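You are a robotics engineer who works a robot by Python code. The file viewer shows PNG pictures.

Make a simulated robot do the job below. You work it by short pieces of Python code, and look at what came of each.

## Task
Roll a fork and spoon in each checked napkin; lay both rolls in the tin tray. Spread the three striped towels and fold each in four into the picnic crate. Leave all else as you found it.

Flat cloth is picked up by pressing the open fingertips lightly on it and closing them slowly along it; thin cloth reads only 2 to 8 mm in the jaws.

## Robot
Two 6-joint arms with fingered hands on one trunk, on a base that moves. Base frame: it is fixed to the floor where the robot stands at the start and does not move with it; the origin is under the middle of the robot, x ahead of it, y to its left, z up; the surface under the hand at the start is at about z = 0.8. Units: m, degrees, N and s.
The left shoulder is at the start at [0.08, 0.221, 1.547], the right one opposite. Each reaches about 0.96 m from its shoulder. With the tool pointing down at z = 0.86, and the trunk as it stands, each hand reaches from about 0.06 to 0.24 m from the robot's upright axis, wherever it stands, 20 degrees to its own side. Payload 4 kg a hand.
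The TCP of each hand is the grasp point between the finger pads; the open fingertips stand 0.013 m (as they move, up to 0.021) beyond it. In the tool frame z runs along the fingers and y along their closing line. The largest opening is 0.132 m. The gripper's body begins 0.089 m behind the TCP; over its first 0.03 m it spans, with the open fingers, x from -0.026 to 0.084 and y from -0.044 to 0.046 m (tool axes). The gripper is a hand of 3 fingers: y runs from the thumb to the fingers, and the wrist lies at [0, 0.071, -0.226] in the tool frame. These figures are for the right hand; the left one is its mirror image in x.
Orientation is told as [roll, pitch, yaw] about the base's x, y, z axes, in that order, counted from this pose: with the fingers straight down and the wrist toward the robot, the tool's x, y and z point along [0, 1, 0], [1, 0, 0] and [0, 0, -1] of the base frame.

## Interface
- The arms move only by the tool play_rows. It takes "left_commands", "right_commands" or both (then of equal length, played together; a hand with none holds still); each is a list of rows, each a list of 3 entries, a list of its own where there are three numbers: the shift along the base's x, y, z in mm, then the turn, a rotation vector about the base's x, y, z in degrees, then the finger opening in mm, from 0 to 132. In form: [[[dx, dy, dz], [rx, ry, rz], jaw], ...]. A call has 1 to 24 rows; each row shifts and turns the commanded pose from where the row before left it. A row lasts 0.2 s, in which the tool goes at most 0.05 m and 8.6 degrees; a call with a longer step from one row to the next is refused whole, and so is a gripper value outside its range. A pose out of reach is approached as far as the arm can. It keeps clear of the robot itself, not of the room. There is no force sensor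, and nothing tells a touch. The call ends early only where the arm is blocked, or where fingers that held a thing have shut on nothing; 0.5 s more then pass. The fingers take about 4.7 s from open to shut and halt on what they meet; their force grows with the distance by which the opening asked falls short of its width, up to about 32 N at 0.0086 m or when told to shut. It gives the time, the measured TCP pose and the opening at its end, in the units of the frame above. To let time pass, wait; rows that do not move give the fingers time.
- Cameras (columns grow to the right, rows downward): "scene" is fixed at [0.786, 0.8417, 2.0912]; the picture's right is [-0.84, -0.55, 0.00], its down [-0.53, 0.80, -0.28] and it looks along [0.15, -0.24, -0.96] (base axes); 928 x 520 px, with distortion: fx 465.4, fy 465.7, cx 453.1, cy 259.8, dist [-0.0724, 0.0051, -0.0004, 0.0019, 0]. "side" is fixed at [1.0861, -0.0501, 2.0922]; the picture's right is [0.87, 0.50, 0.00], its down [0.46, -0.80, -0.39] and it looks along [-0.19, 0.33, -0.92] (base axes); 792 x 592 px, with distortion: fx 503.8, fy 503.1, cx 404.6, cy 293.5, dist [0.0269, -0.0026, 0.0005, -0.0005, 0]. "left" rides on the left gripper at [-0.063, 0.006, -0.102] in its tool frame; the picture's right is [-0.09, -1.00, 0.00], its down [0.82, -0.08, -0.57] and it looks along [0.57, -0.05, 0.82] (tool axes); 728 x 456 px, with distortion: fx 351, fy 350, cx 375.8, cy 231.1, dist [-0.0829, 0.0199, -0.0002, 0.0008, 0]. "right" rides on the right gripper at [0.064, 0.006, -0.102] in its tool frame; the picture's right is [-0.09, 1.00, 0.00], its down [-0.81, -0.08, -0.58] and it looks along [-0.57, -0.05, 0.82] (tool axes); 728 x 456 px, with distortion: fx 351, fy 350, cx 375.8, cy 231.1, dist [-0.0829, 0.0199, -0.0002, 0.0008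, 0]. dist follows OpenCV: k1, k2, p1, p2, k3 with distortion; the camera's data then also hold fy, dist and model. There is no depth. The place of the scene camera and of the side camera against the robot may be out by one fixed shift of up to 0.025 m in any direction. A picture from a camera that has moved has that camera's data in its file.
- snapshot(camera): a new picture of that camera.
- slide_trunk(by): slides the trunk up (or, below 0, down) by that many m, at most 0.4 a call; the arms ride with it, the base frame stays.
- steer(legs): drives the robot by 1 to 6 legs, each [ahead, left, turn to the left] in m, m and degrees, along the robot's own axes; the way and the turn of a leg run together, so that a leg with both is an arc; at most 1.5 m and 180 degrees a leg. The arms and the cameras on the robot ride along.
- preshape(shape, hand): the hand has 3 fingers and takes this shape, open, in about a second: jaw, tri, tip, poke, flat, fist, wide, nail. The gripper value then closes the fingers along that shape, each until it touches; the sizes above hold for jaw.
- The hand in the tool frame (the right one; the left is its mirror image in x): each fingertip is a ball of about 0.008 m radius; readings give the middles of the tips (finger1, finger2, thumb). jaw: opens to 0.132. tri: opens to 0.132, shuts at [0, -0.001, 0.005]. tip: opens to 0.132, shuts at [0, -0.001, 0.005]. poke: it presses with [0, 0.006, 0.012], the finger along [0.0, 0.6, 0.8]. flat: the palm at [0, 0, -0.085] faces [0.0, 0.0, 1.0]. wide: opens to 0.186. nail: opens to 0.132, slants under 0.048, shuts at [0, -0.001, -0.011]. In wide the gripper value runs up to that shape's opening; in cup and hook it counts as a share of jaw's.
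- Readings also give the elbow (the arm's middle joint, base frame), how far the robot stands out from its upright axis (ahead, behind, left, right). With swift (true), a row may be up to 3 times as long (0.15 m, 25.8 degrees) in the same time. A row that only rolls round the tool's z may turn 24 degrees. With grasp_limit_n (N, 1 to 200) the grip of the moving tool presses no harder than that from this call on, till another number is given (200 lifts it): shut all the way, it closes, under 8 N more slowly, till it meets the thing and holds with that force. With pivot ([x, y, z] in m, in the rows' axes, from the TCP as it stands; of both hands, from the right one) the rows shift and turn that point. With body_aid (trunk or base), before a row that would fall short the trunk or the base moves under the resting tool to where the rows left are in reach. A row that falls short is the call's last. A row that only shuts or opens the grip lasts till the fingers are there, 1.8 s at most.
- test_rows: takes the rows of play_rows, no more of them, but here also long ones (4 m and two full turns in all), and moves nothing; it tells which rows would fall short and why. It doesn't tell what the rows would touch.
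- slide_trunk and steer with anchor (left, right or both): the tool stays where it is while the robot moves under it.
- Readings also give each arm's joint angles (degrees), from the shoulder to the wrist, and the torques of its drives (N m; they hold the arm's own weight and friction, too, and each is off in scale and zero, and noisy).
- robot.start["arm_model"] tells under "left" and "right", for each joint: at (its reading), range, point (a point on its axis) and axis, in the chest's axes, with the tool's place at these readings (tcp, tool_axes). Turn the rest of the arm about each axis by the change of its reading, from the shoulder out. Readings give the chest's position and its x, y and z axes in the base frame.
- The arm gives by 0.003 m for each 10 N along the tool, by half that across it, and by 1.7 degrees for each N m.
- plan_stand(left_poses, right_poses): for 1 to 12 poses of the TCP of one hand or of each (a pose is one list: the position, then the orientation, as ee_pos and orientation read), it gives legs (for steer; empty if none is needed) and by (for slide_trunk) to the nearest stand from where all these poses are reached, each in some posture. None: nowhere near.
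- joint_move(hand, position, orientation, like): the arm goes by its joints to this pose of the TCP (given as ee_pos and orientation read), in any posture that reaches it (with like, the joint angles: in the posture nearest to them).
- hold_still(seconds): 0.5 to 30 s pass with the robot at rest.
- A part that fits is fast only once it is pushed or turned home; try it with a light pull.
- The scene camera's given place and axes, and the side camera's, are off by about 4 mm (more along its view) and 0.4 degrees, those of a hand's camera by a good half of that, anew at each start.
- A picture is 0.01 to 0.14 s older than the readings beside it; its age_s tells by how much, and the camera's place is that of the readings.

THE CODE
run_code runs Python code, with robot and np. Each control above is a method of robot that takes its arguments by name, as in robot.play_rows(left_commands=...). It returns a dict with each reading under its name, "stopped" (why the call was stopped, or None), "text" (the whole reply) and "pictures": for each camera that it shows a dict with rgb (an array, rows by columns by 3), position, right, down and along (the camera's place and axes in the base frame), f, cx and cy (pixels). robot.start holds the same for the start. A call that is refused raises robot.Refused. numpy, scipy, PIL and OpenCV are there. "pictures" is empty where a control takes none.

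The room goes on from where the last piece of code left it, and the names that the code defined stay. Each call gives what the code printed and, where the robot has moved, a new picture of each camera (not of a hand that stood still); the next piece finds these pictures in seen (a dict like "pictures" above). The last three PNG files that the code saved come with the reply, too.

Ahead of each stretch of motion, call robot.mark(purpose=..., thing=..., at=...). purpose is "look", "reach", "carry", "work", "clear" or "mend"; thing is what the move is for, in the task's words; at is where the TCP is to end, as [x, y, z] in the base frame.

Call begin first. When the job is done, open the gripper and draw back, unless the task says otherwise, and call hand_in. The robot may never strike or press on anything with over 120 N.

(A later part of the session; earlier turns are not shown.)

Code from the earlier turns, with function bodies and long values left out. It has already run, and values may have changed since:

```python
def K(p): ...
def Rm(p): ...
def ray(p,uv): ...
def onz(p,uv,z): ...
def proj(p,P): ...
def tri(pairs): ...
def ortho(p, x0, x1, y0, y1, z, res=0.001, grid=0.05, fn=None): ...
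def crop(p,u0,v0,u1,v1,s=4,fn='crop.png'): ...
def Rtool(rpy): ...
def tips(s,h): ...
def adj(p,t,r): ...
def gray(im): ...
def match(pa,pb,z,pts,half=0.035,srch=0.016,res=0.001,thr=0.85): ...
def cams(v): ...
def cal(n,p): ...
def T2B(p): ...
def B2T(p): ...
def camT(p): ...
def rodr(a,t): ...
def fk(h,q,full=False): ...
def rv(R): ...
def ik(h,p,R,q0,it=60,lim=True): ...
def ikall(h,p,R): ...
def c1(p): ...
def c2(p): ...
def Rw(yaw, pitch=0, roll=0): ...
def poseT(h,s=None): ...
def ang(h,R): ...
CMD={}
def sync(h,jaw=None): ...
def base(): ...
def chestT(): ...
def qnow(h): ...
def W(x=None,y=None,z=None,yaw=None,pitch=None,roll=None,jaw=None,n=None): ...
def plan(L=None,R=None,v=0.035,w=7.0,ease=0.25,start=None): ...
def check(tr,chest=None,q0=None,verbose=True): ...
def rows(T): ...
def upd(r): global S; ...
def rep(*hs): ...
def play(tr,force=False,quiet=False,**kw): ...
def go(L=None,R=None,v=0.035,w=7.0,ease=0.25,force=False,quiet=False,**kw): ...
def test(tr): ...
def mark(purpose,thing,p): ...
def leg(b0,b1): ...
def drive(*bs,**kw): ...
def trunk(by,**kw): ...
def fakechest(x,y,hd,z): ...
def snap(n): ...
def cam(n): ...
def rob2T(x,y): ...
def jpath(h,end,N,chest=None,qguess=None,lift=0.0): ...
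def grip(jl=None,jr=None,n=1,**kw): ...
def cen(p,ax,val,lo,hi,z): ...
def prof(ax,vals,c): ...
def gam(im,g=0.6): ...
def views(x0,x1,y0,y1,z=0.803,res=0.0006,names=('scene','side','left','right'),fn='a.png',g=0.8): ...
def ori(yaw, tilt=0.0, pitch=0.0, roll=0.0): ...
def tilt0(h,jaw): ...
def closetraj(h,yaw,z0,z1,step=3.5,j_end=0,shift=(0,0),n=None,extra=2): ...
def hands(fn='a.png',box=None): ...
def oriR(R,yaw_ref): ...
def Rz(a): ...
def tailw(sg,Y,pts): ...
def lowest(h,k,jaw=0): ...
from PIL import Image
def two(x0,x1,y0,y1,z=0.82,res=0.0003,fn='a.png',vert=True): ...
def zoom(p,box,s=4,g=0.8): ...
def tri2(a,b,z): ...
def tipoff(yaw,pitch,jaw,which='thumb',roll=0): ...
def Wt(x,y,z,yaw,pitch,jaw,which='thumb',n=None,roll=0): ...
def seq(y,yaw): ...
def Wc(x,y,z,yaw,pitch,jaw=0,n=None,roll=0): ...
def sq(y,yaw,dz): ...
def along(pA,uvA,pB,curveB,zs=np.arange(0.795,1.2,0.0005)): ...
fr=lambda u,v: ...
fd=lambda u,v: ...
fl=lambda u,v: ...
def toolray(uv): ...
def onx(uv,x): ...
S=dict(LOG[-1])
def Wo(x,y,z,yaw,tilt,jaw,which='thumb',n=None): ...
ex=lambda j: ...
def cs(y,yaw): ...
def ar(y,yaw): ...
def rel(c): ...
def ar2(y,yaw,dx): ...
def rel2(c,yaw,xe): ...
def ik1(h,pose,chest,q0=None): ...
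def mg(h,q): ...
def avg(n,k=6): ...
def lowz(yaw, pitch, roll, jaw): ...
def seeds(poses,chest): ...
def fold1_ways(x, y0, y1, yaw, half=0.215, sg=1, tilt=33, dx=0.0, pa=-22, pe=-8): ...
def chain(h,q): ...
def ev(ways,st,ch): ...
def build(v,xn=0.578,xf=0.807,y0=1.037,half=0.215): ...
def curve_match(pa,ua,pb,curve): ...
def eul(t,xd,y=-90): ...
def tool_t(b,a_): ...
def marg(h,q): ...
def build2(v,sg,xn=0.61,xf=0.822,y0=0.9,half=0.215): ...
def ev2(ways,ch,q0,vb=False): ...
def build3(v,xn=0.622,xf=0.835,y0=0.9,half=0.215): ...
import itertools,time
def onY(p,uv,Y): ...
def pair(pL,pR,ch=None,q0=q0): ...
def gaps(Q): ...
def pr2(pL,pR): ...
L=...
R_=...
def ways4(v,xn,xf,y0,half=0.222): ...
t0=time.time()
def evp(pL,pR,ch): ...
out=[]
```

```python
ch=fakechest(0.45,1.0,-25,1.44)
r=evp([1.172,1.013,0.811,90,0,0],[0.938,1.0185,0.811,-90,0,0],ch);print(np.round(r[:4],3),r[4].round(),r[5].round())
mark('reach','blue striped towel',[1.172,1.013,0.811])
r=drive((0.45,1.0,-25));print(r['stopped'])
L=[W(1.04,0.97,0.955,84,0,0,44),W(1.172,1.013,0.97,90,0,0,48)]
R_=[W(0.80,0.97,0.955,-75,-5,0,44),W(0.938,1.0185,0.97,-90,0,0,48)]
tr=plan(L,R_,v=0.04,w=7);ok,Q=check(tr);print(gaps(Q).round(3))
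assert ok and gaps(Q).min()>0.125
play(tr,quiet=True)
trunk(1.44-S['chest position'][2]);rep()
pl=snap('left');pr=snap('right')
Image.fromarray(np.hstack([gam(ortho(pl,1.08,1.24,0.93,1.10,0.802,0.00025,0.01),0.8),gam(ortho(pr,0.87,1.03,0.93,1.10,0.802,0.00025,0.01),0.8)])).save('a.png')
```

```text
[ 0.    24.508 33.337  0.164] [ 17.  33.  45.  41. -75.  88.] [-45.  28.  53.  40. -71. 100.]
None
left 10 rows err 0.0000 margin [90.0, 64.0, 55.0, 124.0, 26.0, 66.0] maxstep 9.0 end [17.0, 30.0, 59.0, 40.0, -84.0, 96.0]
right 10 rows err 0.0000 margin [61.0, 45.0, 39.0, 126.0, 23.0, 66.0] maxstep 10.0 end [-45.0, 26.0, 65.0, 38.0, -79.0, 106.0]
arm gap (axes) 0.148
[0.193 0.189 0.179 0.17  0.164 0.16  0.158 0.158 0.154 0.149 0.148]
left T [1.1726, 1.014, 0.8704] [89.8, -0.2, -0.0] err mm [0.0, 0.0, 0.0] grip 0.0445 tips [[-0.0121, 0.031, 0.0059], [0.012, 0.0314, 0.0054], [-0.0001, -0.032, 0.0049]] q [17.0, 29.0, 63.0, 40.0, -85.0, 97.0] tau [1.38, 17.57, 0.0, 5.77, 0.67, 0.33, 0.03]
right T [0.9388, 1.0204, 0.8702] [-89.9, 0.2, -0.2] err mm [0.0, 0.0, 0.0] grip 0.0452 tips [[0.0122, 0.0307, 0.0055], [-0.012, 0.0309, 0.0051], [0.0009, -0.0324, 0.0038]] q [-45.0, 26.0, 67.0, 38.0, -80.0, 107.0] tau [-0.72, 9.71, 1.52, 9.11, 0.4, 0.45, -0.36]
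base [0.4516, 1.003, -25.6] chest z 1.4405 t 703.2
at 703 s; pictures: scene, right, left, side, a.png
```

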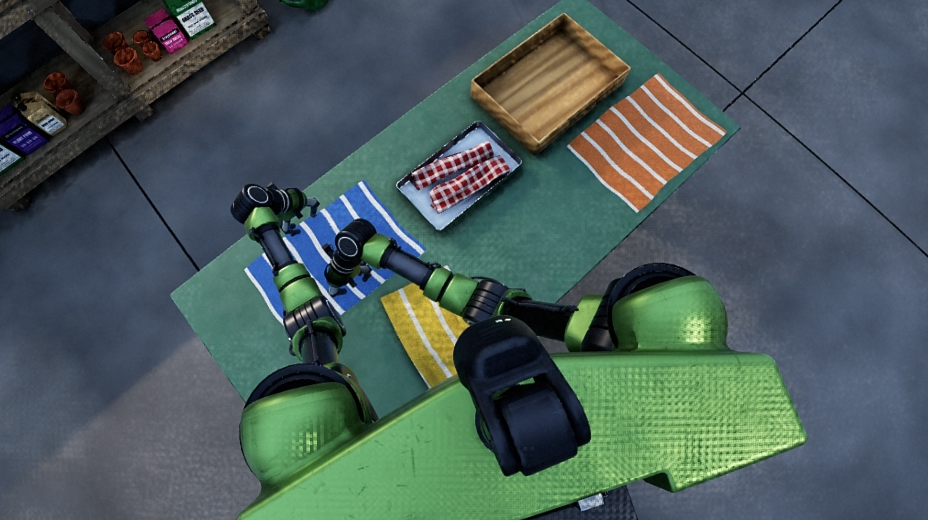

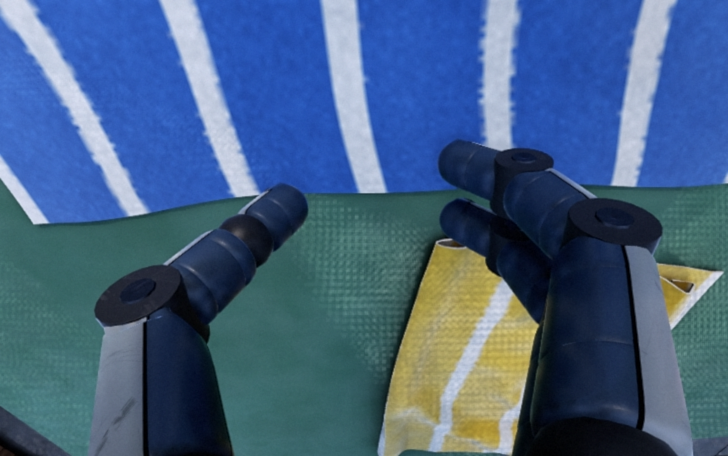

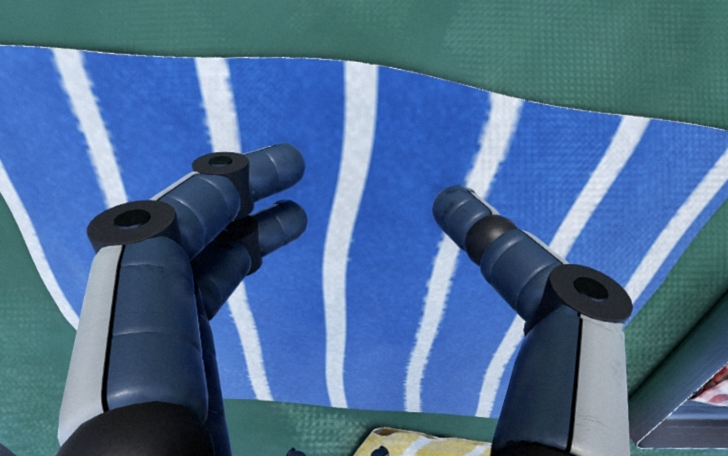

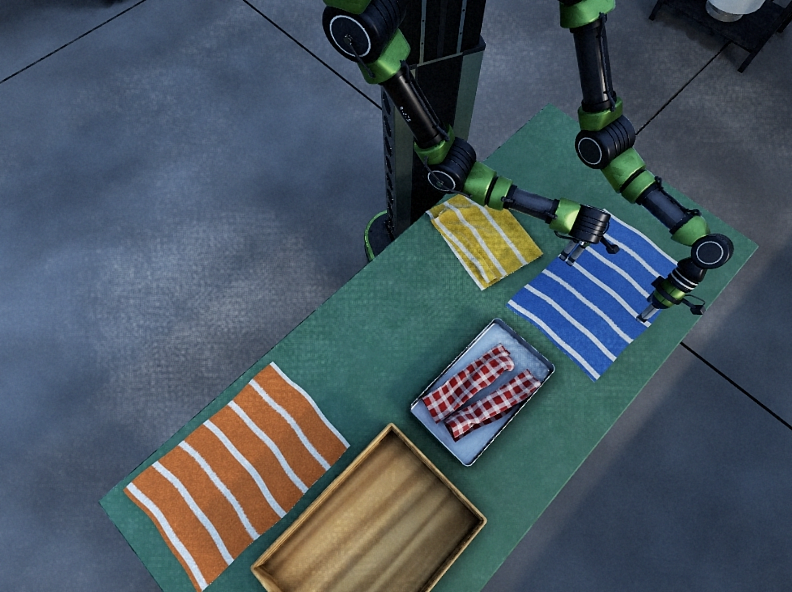

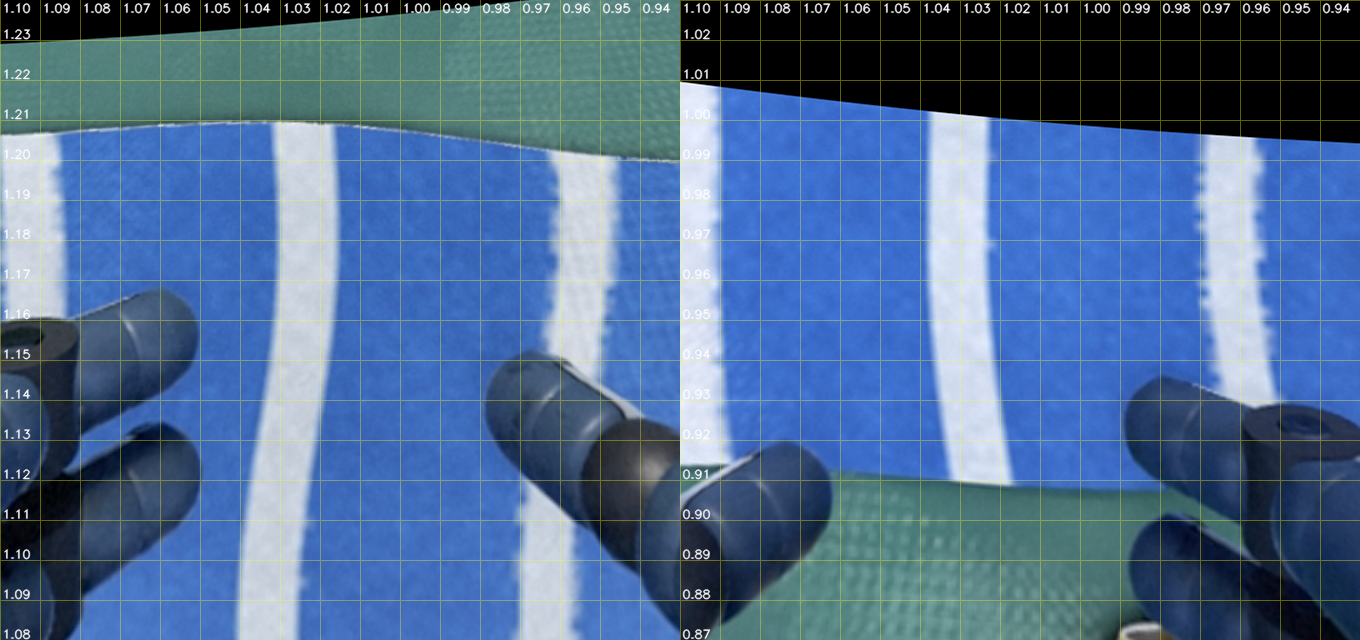

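```python
J=50
go([W(1.177,1.017,0.826,90,0,0,J,n=3),W(1.177,1.017,0.8105,**ori(90,tilt0('left',J)),n=2)],[W(0.941,1.021,0.826,-90,0,0,J),W(0.941,1.021,0.8105,**ori(-90,tilt0('right',J)),n=2)],v=0.025,quiet=True)
rep()
a=np.hstack([gam(snap('left')['rgb']),gam(snap('right')['rgb'])])
play({'left':closetraj('left',90,0.8105,0.8115),'right':closetraj('right',-90,0.8105,0.8115)},quiet=True,grasp_limit_n=14)
rep()
Image.fromarray(np.vstack([a,np.hstack([gam(snap('left')['rgb']),gam(snap('right')['rgb'])])])).save('a.png')
```

```text
left T [1.1779, 1.0162, 0.815] [90.2, 0.0, 1.0] err mm [0.9, -0.8, 4.5] grip 0.0484 tips [[-0.0124, 0.0321, 0.0057], [0.0117, 0.0329, 0.0061], [0.0004, -0.0331, 0.004]] q [17.0, 33.0, 46.0, 40.0, -76.0, 90.0] tau [2.02, 14.51, 0.09, 2.79, -0.19, 0.47, 0.02]
right T [0.9412, 1.0214, 0.815] [-89.9, -0.3, -0.3] err mm [0.2, 0.4, 4.5] grip 0.0491 tips [[0.0126, 0.0327, 0.0036], [-0.0124, 0.0331, 0.0053], [0.0, -0.0323, 0.0038]] q [-45.0, 28.0, 54.0, 39.0, -71.0, 100.0] tau [-0.39, 5.41, -0.1, 6.23, -0.08, 0.28, -0.48]
base [0.4515, 1.0029, -25.6] chest z 1.4408 t 705.0
left T [1.1771, 1.0166, 0.8125] [90.3, 0.2, 3.9] err mm [0.1, -0.4, 1.0] grip 0.0097 tips [[-0.0119, 0.0089, 0.0036], [0.0116, 0.0077, 0.0023], [0.0004, -0.0075, 0.0014]] q [16.0, 33.0, 47.0, 37.0, -75.0, 92.0] tau [1.75, 16.48, 0.29, 4.11, 0.49, 0.2, 0.04]
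right T [0.9418, 1.0212, 0.8133] [-89.9, -0.2, -2.0] err mm [0.8, 0.2, 1.8] grip 0.0101 tips [[0.0122, 0.0078, 0.0033], [-0.0117, 0.0109, 0.0036], [-0.0002, -0.0055, 0.0006]] q [-46.0, 28.0, 54.0, 38.0, -71.0, 101.0] tau [-1.03, 6.35, 1.04, 7.39, 0.19, 0.28, -0.24]
base [0.4516, 1.003, -25.6] chest z 1.4405 t 708.6
at 709 s; pictures: scene, right, left, side, a.png
```

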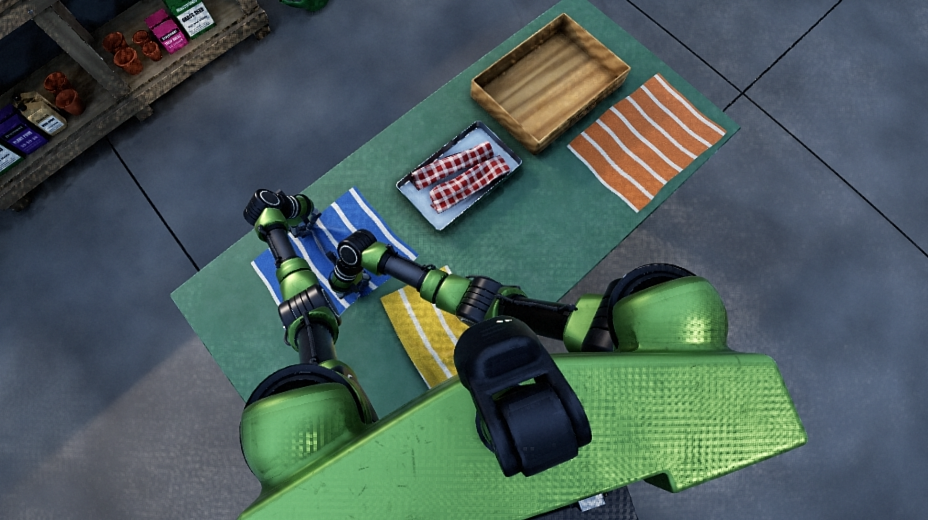

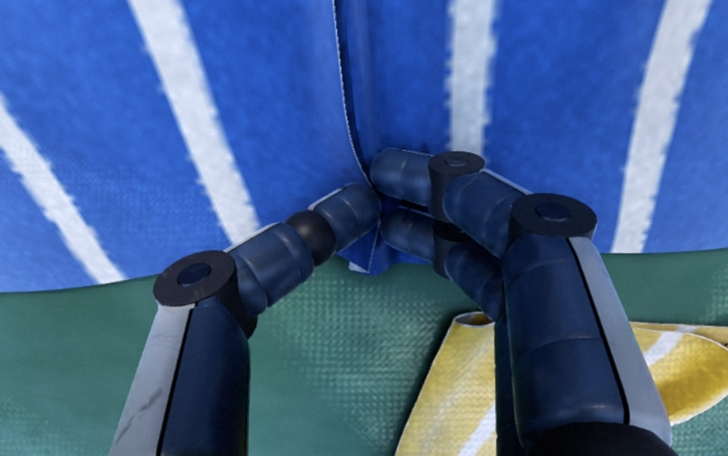

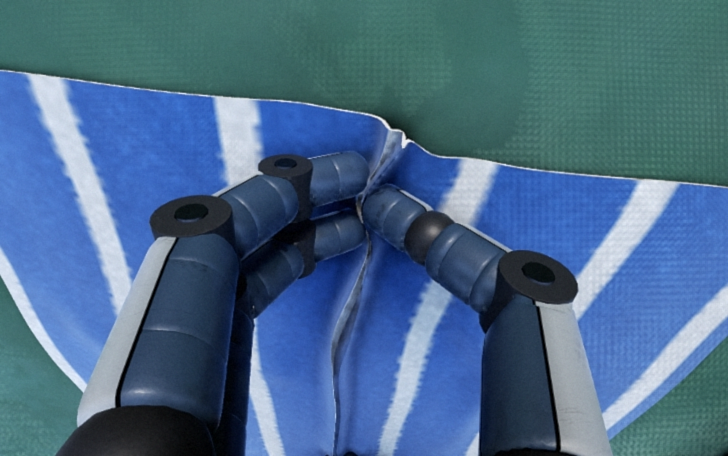

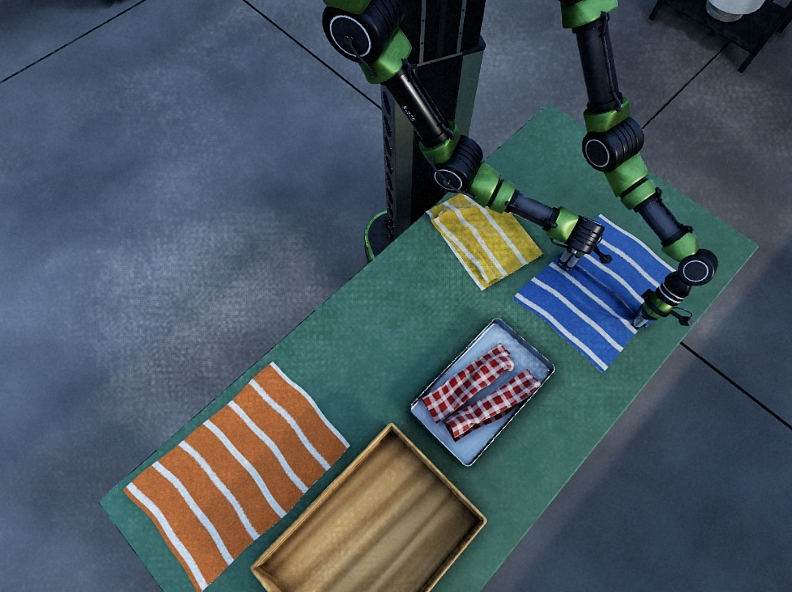

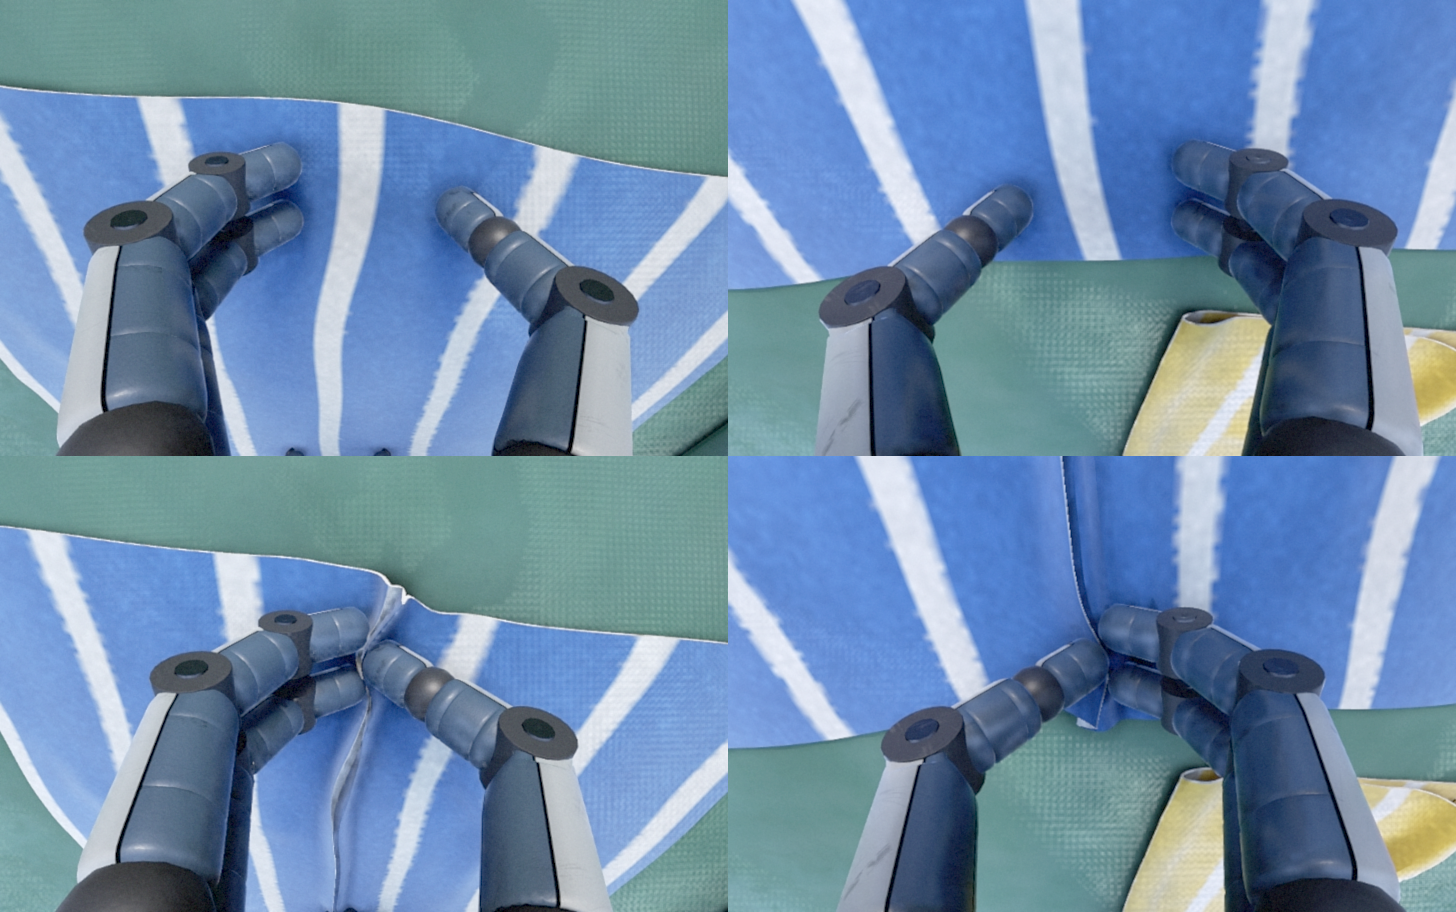

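```python
pl=snap('left');pr=snap('right')
Image.fromarray(np.hstack([zoom(pl,(320,100,440,300),6,0.6),zoom(pr,(310,100,430,300),6,0.6)])).save('a.png')
ps=snap('side')
Image.fromarray(zoom(ps,(540,230,690,350),9,0.7)).save('b.png')
```

```text
at 709 s; pictures: a.png, b.png
```

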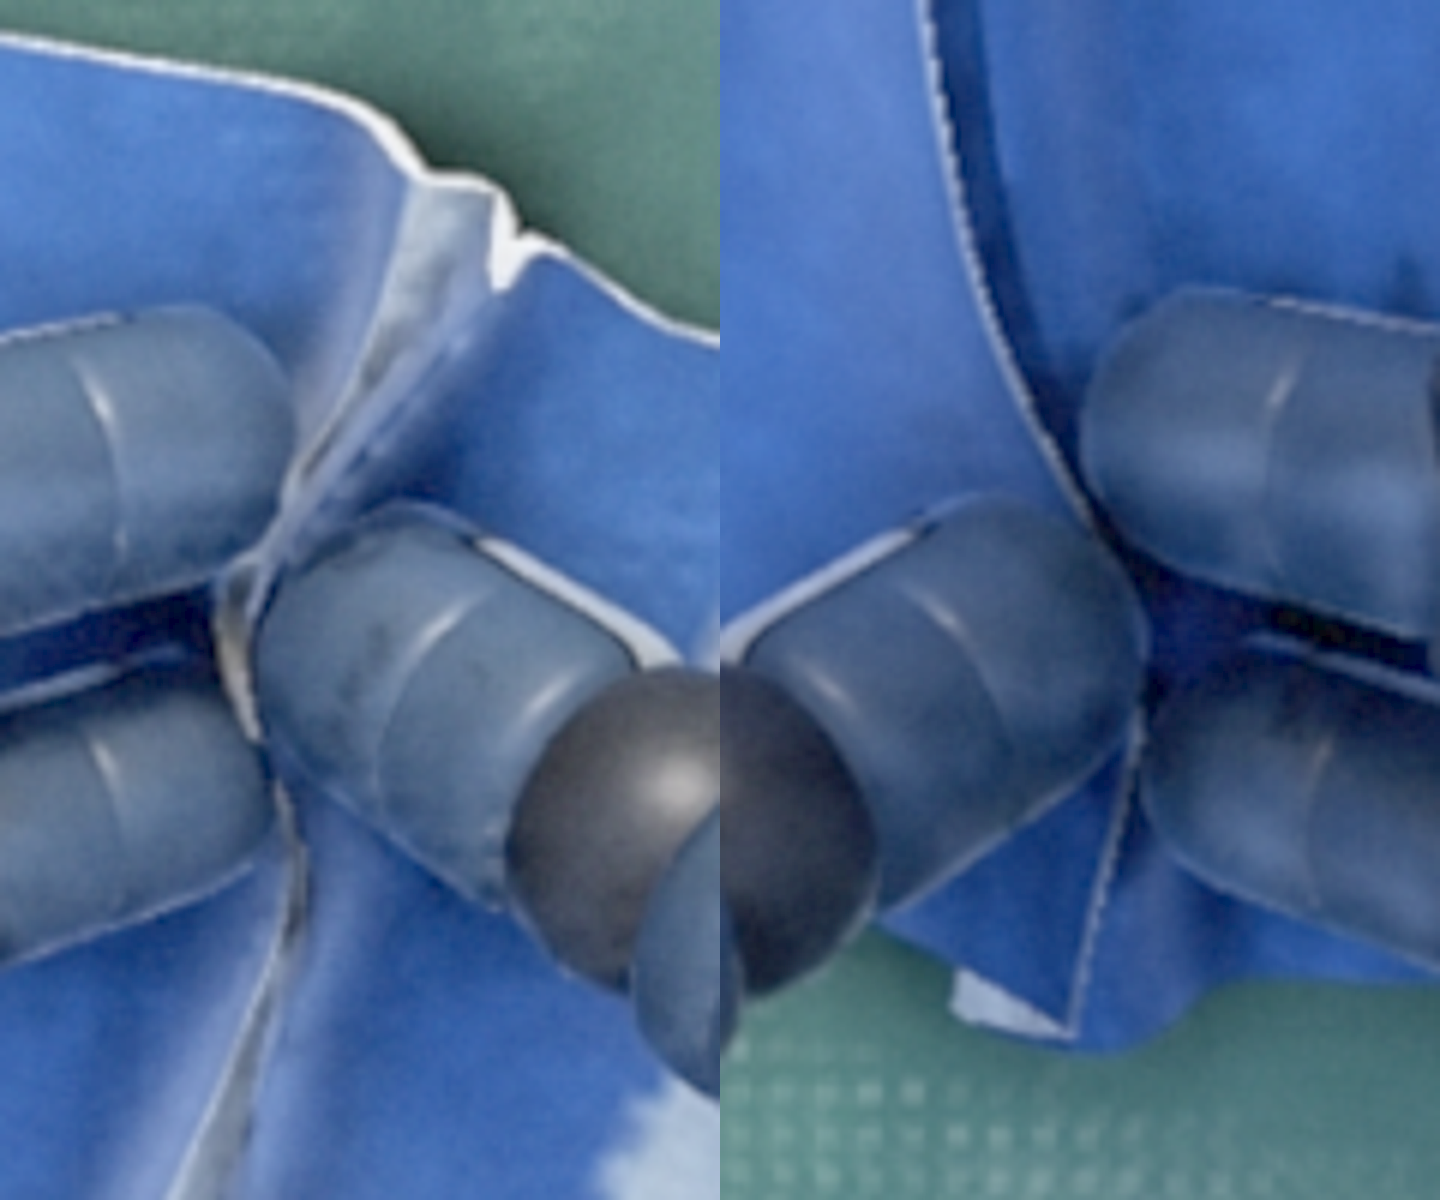

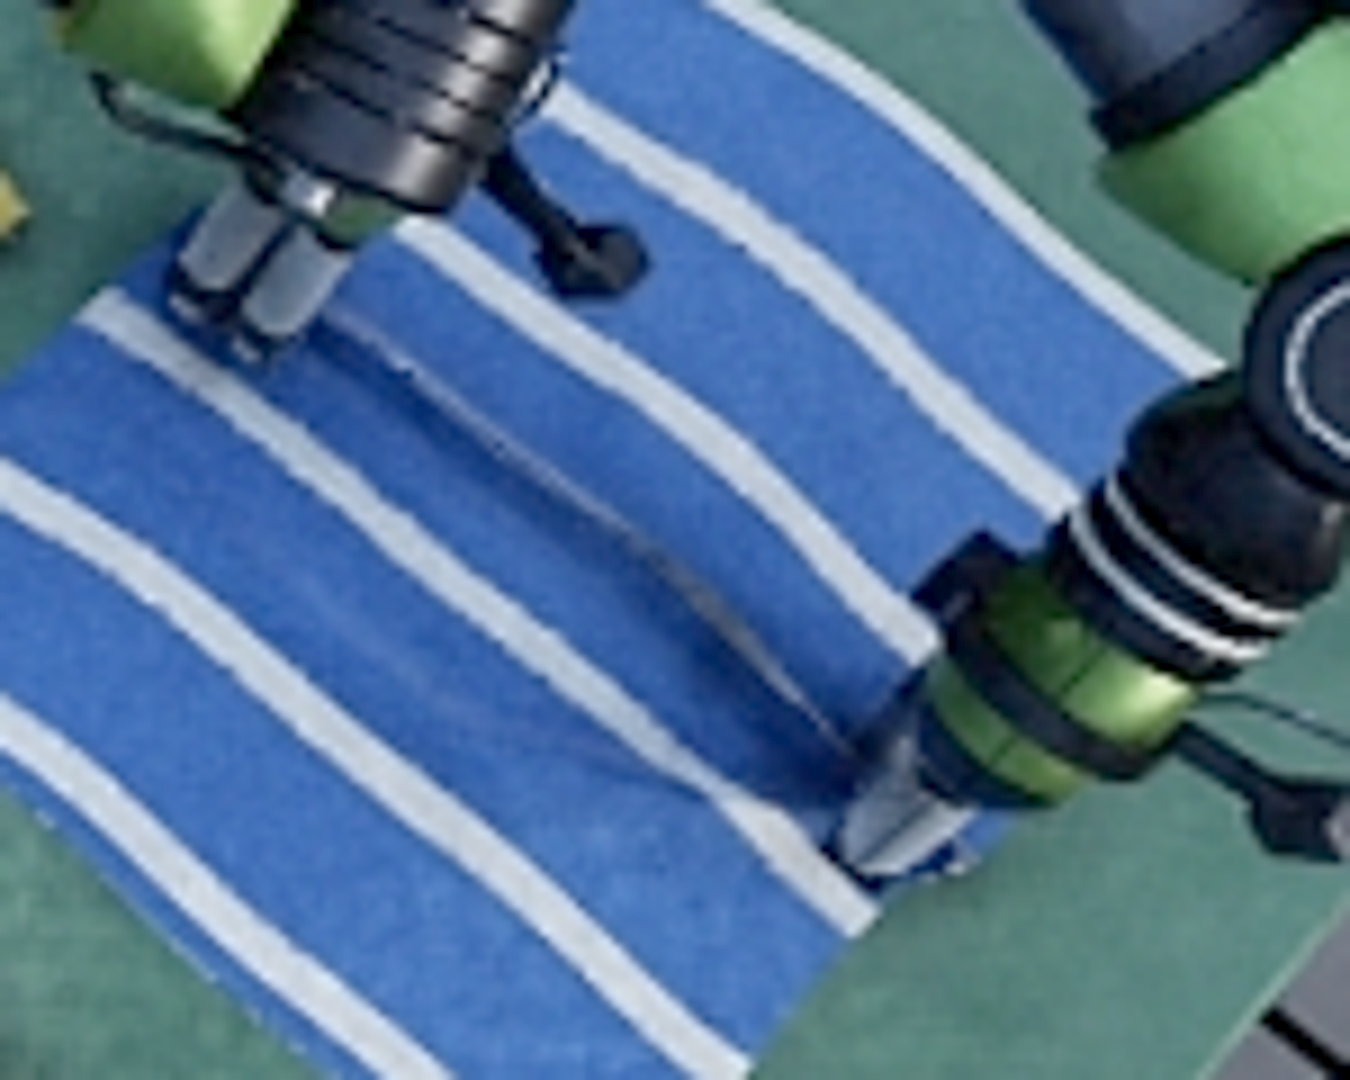

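```python
for h in CMD: CMD[h][6]=0
mark('work','blue striped towel',[1.174,1.017,0.97])
oL=dict(zip(('yaw','pitch','roll'),CMD['left'][3:6]));oR=dict(zip(('yaw','pitch','roll'),CMD['right'][3:6]))
go([W(1.1755,1.017,0.822,n=2),W(1.174,1.017,0.87,90,0,1.5,n=4)],[W(0.9425,1.021,0.822),W(0.9435,1.020,0.87,-90,0,-1)],v=0.02,quiet=True)
rep()
a=np.hstack([zoom(snap('left'),(290,60,470,300),4,0.6),zoom(snap('right'),(290,60,470,300),4,0.6)])
Image.fromarray(a).save('a.png')
if min(S['left_grip_width'],S['right_grip_width'])>0.003:
    trunk(0.10)
    for h in CMD: CMD[h][6]=0
    rep()
    Image.fromarray(np.hstack([zoom(snap('left'),(290,60,470,300),4,0.6),zoom(snap('right'),(290,60,470,300),4,0.6)])).save('b.png')
```

```text
left T [1.1744, 1.017, 0.87] [90.3, 0.2, 1.5] err mm [0.4, 0.0, 0.0] grip 0.0094 tips [[-0.0119, 0.0089, 0.0036], [0.0119, 0.0072, 0.0031], [-0.0008, -0.006, 0.0003]] q [17.0, 29.0, 62.0, 38.0, -85.0, 98.0] tau [1.62, 16.99, -0.21, 6.72, 0.66, 0.26, 0.08]
right T [0.9432, 1.0194, 0.8709] [-90.0, -0.1, -1.2] err mm [-0.3, -0.6, 0.9] grip 0.0035 tips [[0.0118, 0.0072, 0.0043], [-0.0123, 0.0079, 0.0039], [0.0002, -0.0041, 0.0013]] q [-45.0, 26.0, 67.0, 37.0, -80.0, 107.0] tau [-2.13, 8.77, -0.25, 9.6, 0.23, 0.33, -0.34]
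base [0.4516, 1.003, -25.6] chest z 1.4405 t 711.4
left T [1.1744, 1.0168, 0.9692] [90.3, 0.3, 1.5] err mm [0.0, 0.0, 0.0] grip 0.0094 tips [[-0.0119, 0.0089, 0.0036], [0.0119, 0.0072, 0.0031], [-0.0008, -0.006, 0.0003]] q [17.0, 29.0, 62.0, 38.0, -85.0, 98.0] tau [1.48, 17.34, -0.04, 6.72, 0.7, 0.13, 0.17]
right T [0.9433, 1.0193, 0.9703] [-89.9, -0.0, -1.2] err mm [0.0, 0.0, 0.0] grip 0.0035 tips [[0.0118, 0.0072, 0.0043], [-0.0123, 0.0079, 0.0039], [0.0002, -0.0041, 0.0013]] q [-45.0, 26.0, 67.0, 37.0, -80.0, 107.0] tau [-0.97, 8.24, 1.9, 8.92, 0.44, 0.28, -0.24]
base [0.4516, 1.003, -25.6] chest z 1.54 t 713.3
at 713 s; pictures: scene, right, left, side, a.png, b.png
```

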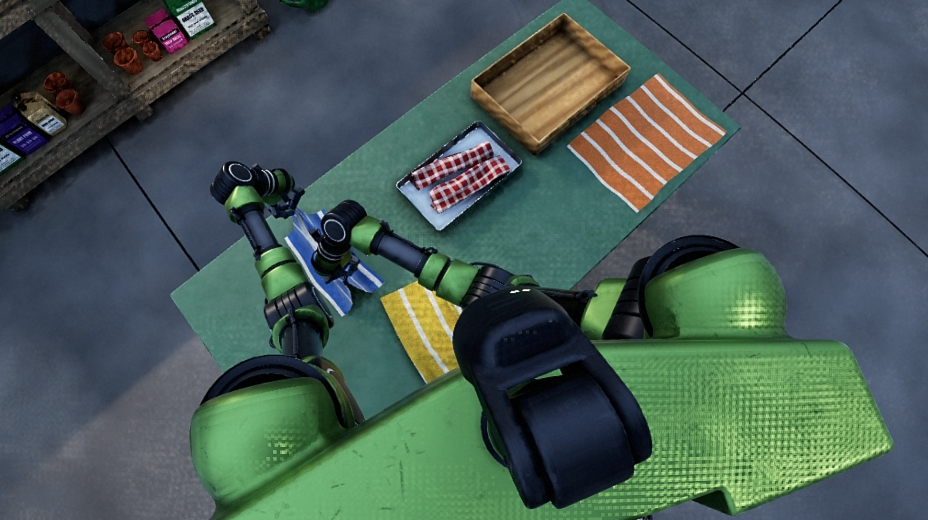

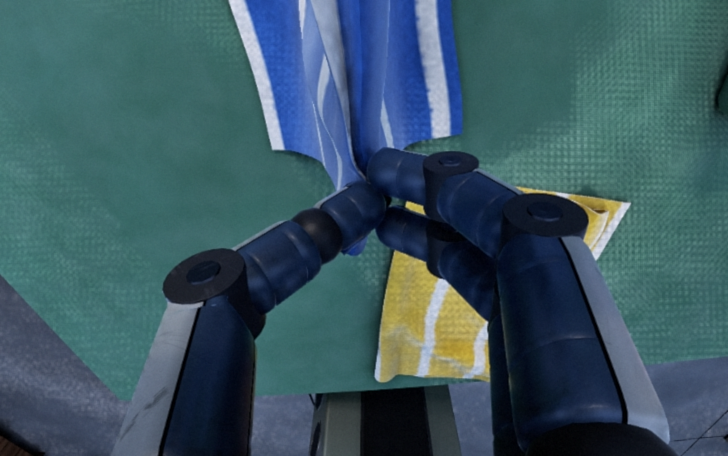

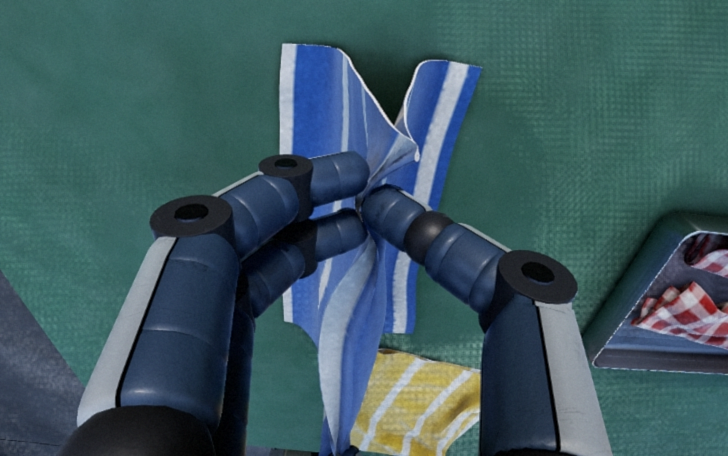

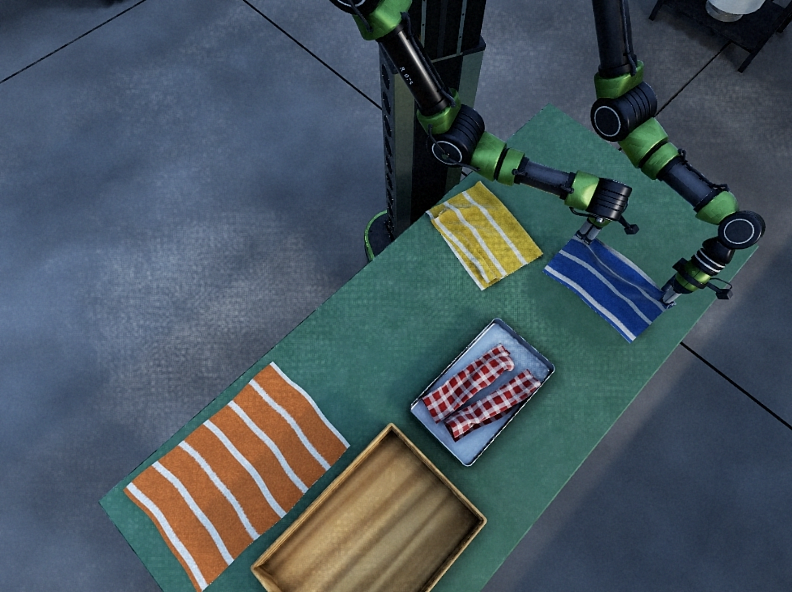

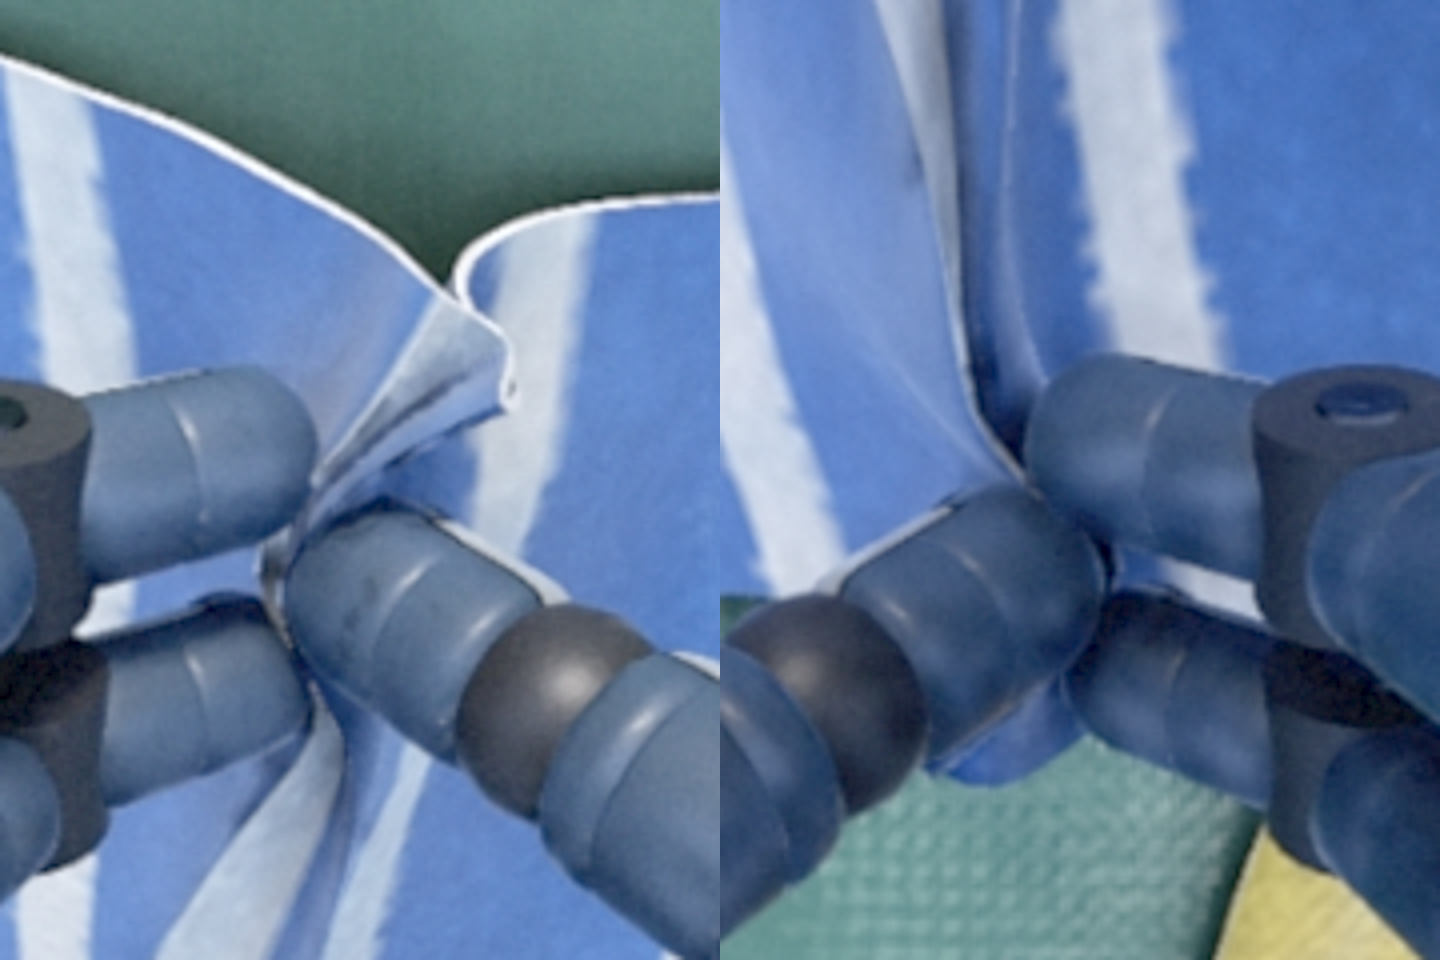

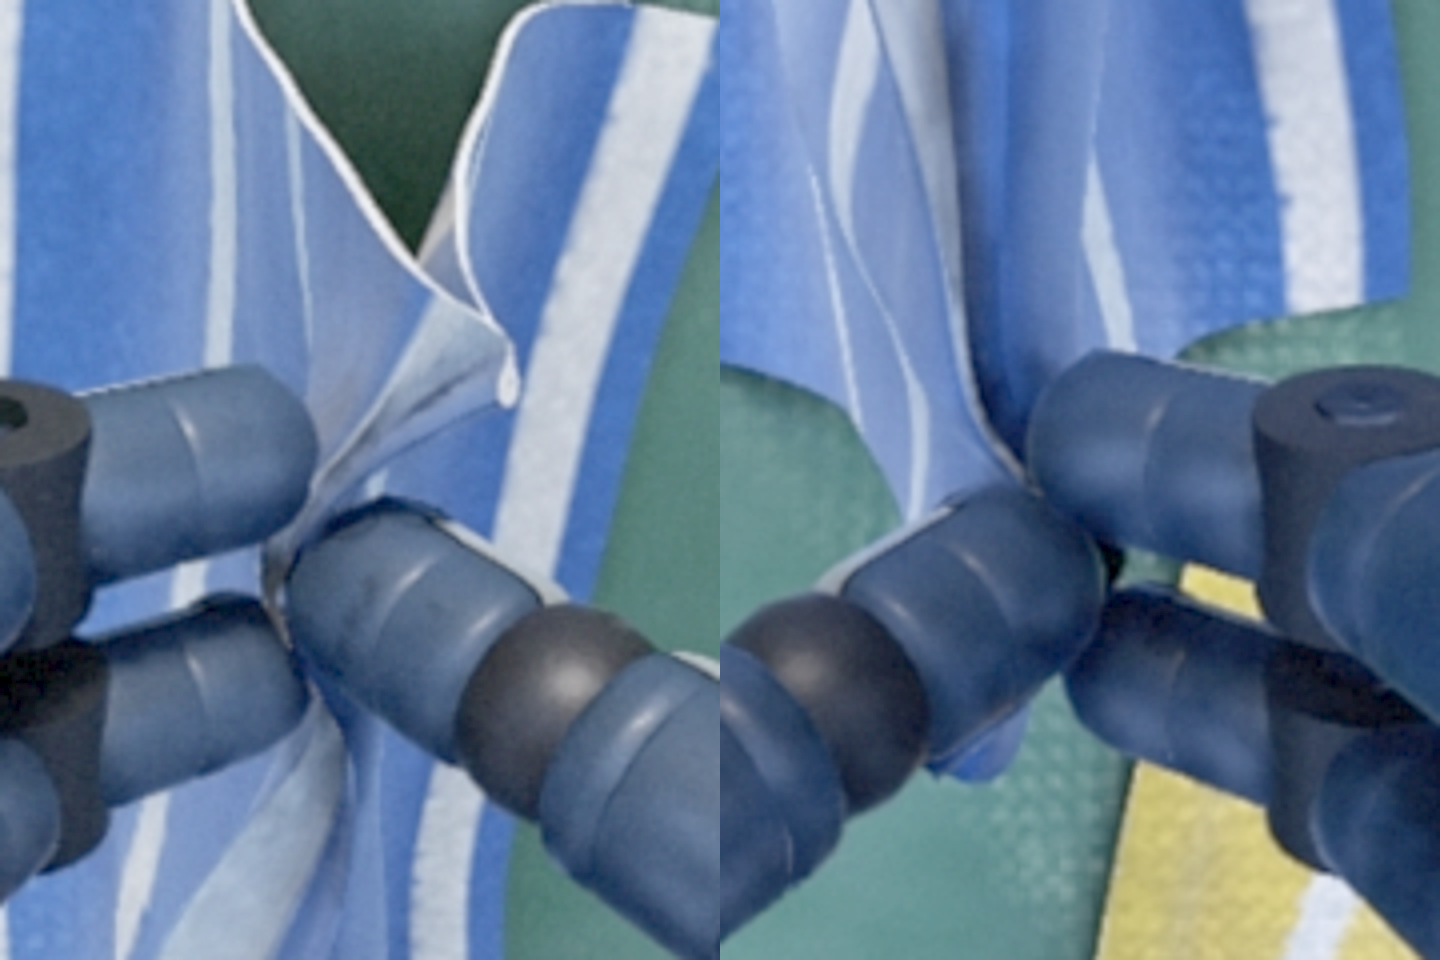

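```python
views(0.86,1.26,0.88,1.16,0.802,0.0005,fn='a.png')
```

```text
at 713 s; pictures: a.png
```

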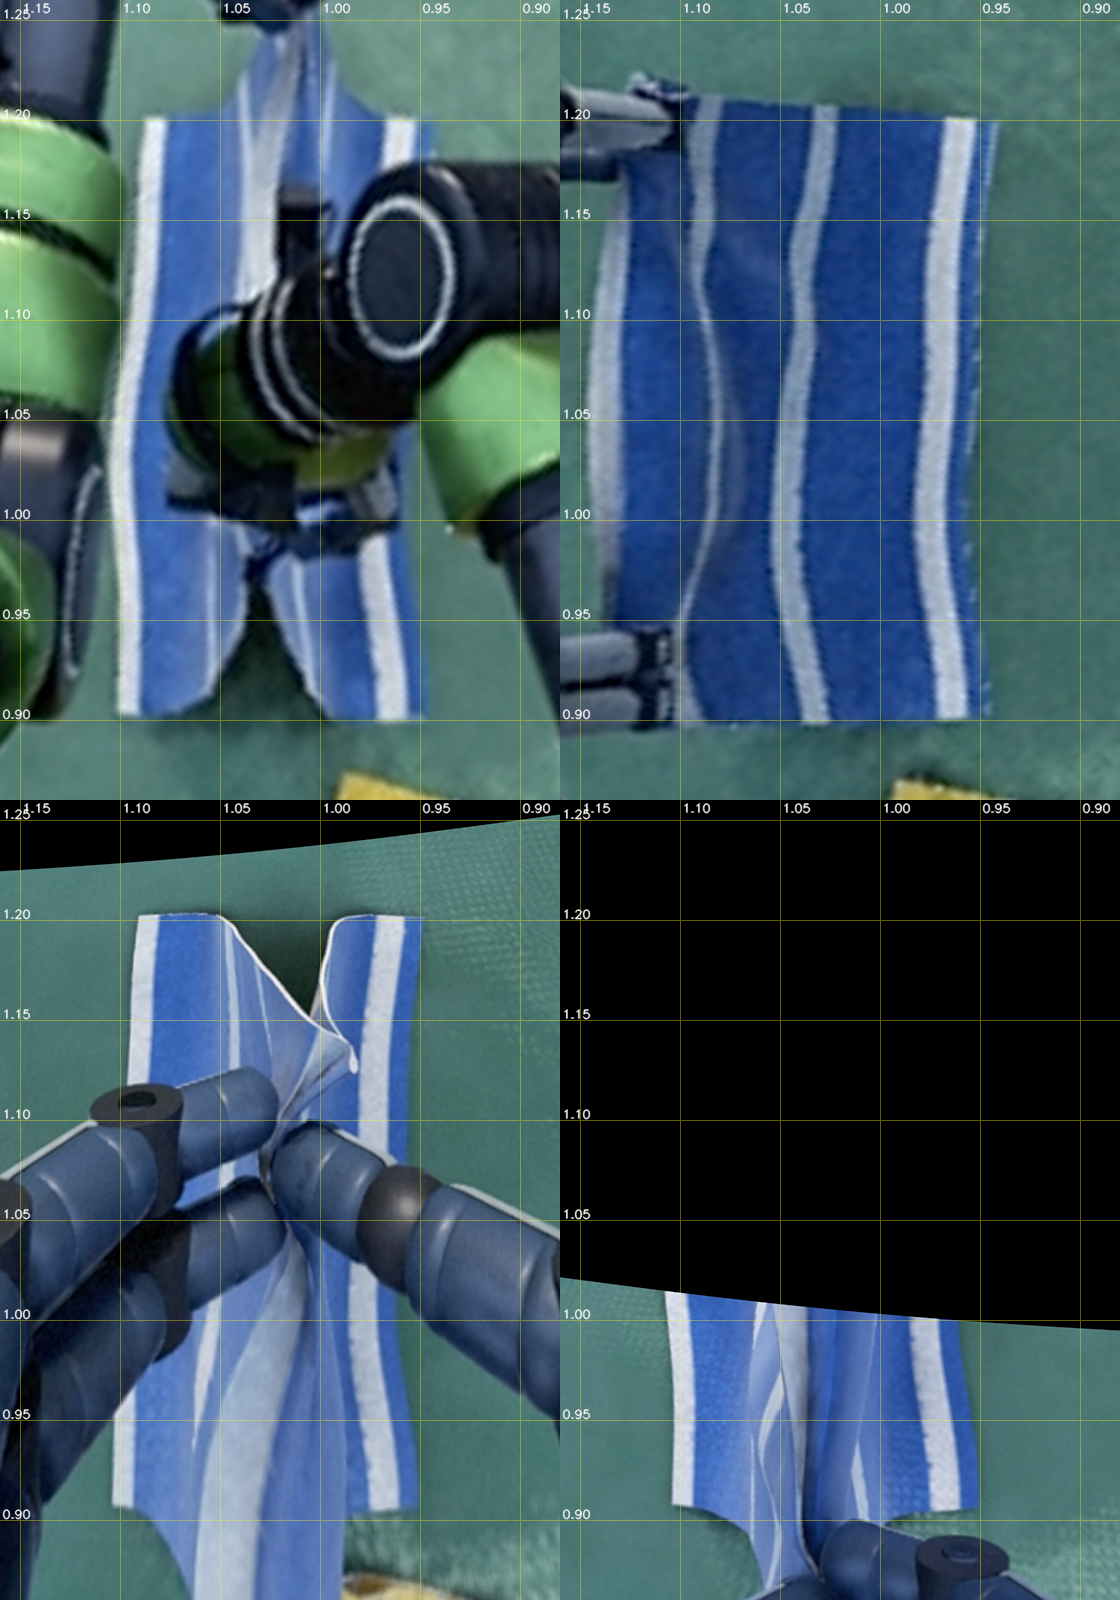

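```python
def laypath(x,yh,yaw,zh,pa,pe,Lh=0.215,tilt=32,extra=0.03):
    # from the hanging pose at yh to the fold's end at yh+Lh+extra
    T=Lh+extra;zf=0.8135-lowz(yaw,pe,-tilt,0);z0=0.80+Lh
    f=[0.06,0.31,0.57,0.82,0.975,1.0];zs=[z0+0.008,z0-0.047,z0-0.10,0.865,zf+0.01,zf];ro=np.array([0.1,0.35,0.65,0.9,1,1])*-tilt;pw=[0,0.1,0.4,0.75,1,1]
    return [W(x,yh+T*f[i],zs[i],yaw,pa+(pe-pa)*pw[i],ro[i],n=2 if i==5 else None) for i in range(6)]
def evlay(bx,dy,hd,cz,peL,peR,xn=0.603,xf=0.834,pa=0):
    by=0.6;yh=by+dy
    ways={'left':[W(xf,yh,1.055,90,pa,0)]+laypath(xf,yh,90,1.055,pa,peL),'right':[W(xn,yh,1.055,-90,pa,0)]+laypath(xn,yh,-90,1.055,pa,peR)}
    ch=fakechest(bx,by,hd,cz);q0={'left':np.array([-19,6,109,30,-87,137.]),'right':np.array([-23,-15,129,43,-105,109.])}
    return ev2(ways,ch,q0)
out=[]
for bx,dy,hd,cz in itertools.product((0.25,0.29,0.33,0.37),(-0.24,-0.2,-0.16,-0.12),(-40,-32,-24,-16),(1.54,1.58)):
    r=evlay(bx,dy,hd,cz,3,-8)
    out.append((min(r[0],(r[2]-0.105)*500),bx,dy,hd,cz,np.round(r,3)))
out.sort(key=lambda k:-k[0])
for k in out[:12]: print(round(k[0],1),k[1:])
print([ (round(k[0],1),k[1:]) for k in out if k[4]==1.54][:6])
```

```text
13.8 (0.37, -0.16, -16, 1.58, array([13.752,  0.   ,  0.136]))
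11.3 (0.33, -0.16, -24, 1.58, array([11.323,  0.   ,  0.128]))
8.8 (0.37, -0.16, -24, 1.58, array([12.377,  0.   ,  0.123]))
6.9 (0.37, -0.2, -16, 1.58, array([6.91 , 0.   , 0.157]))
6.7 (0.33, -0.16, -16, 1.54, array([6.688, 0.   , 0.121]))
6.5 (0.29, -0.2, -32, 1.58, array([6.547, 0.   , 0.138]))
6.5 (0.37, -0.2, -24, 1.58, array([6.465, 0.   , 0.145]))
6.4 (0.33, -0.2, -16, 1.58, array([6.404, 0.   , 0.159]))
6.3 (0.33, -0.2, -24, 1.58, array([6.29 , 0.   , 0.147]))
5.9 (0.33, -0.2, -32, 1.58, array([5.92 , 0.   , 0.133]))
5.9 (0.29, -0.16, -16, 1.54, array([5.908, 0.   , 0.126]))
5.9 (0.37, -0.12, -16, 1.58, array([16.952,  0.   ,  0.117]))
[(np.float64(6.7), (0.33, -0.16, -16, 1.54, array([6.688, 0.   , 0.121]))), (np.float64(5.9), (0.29, -0.16, -16, 1.54, array([5.908, 0.   , 0.126]))), (np.float64(4.0), (0.37, -0.16, -16, 1.54, array([8.205, 0.   , 0.113]))), (np.float64(2.8), (0.25, -0.2, -32, 1.54, array([2.775, 0.   , 0.122]))), (np.float64(2.7), (0.25, -0.16, -24, 1.54, array([2.713, 0.   , 0.119]))), (np.float64(2.5), (0.29, -0.16, -24, 1.54, array([5.751, 0.   , 0.11 ])))]
at 713 s; pictures: none, as the robot has not moved
```

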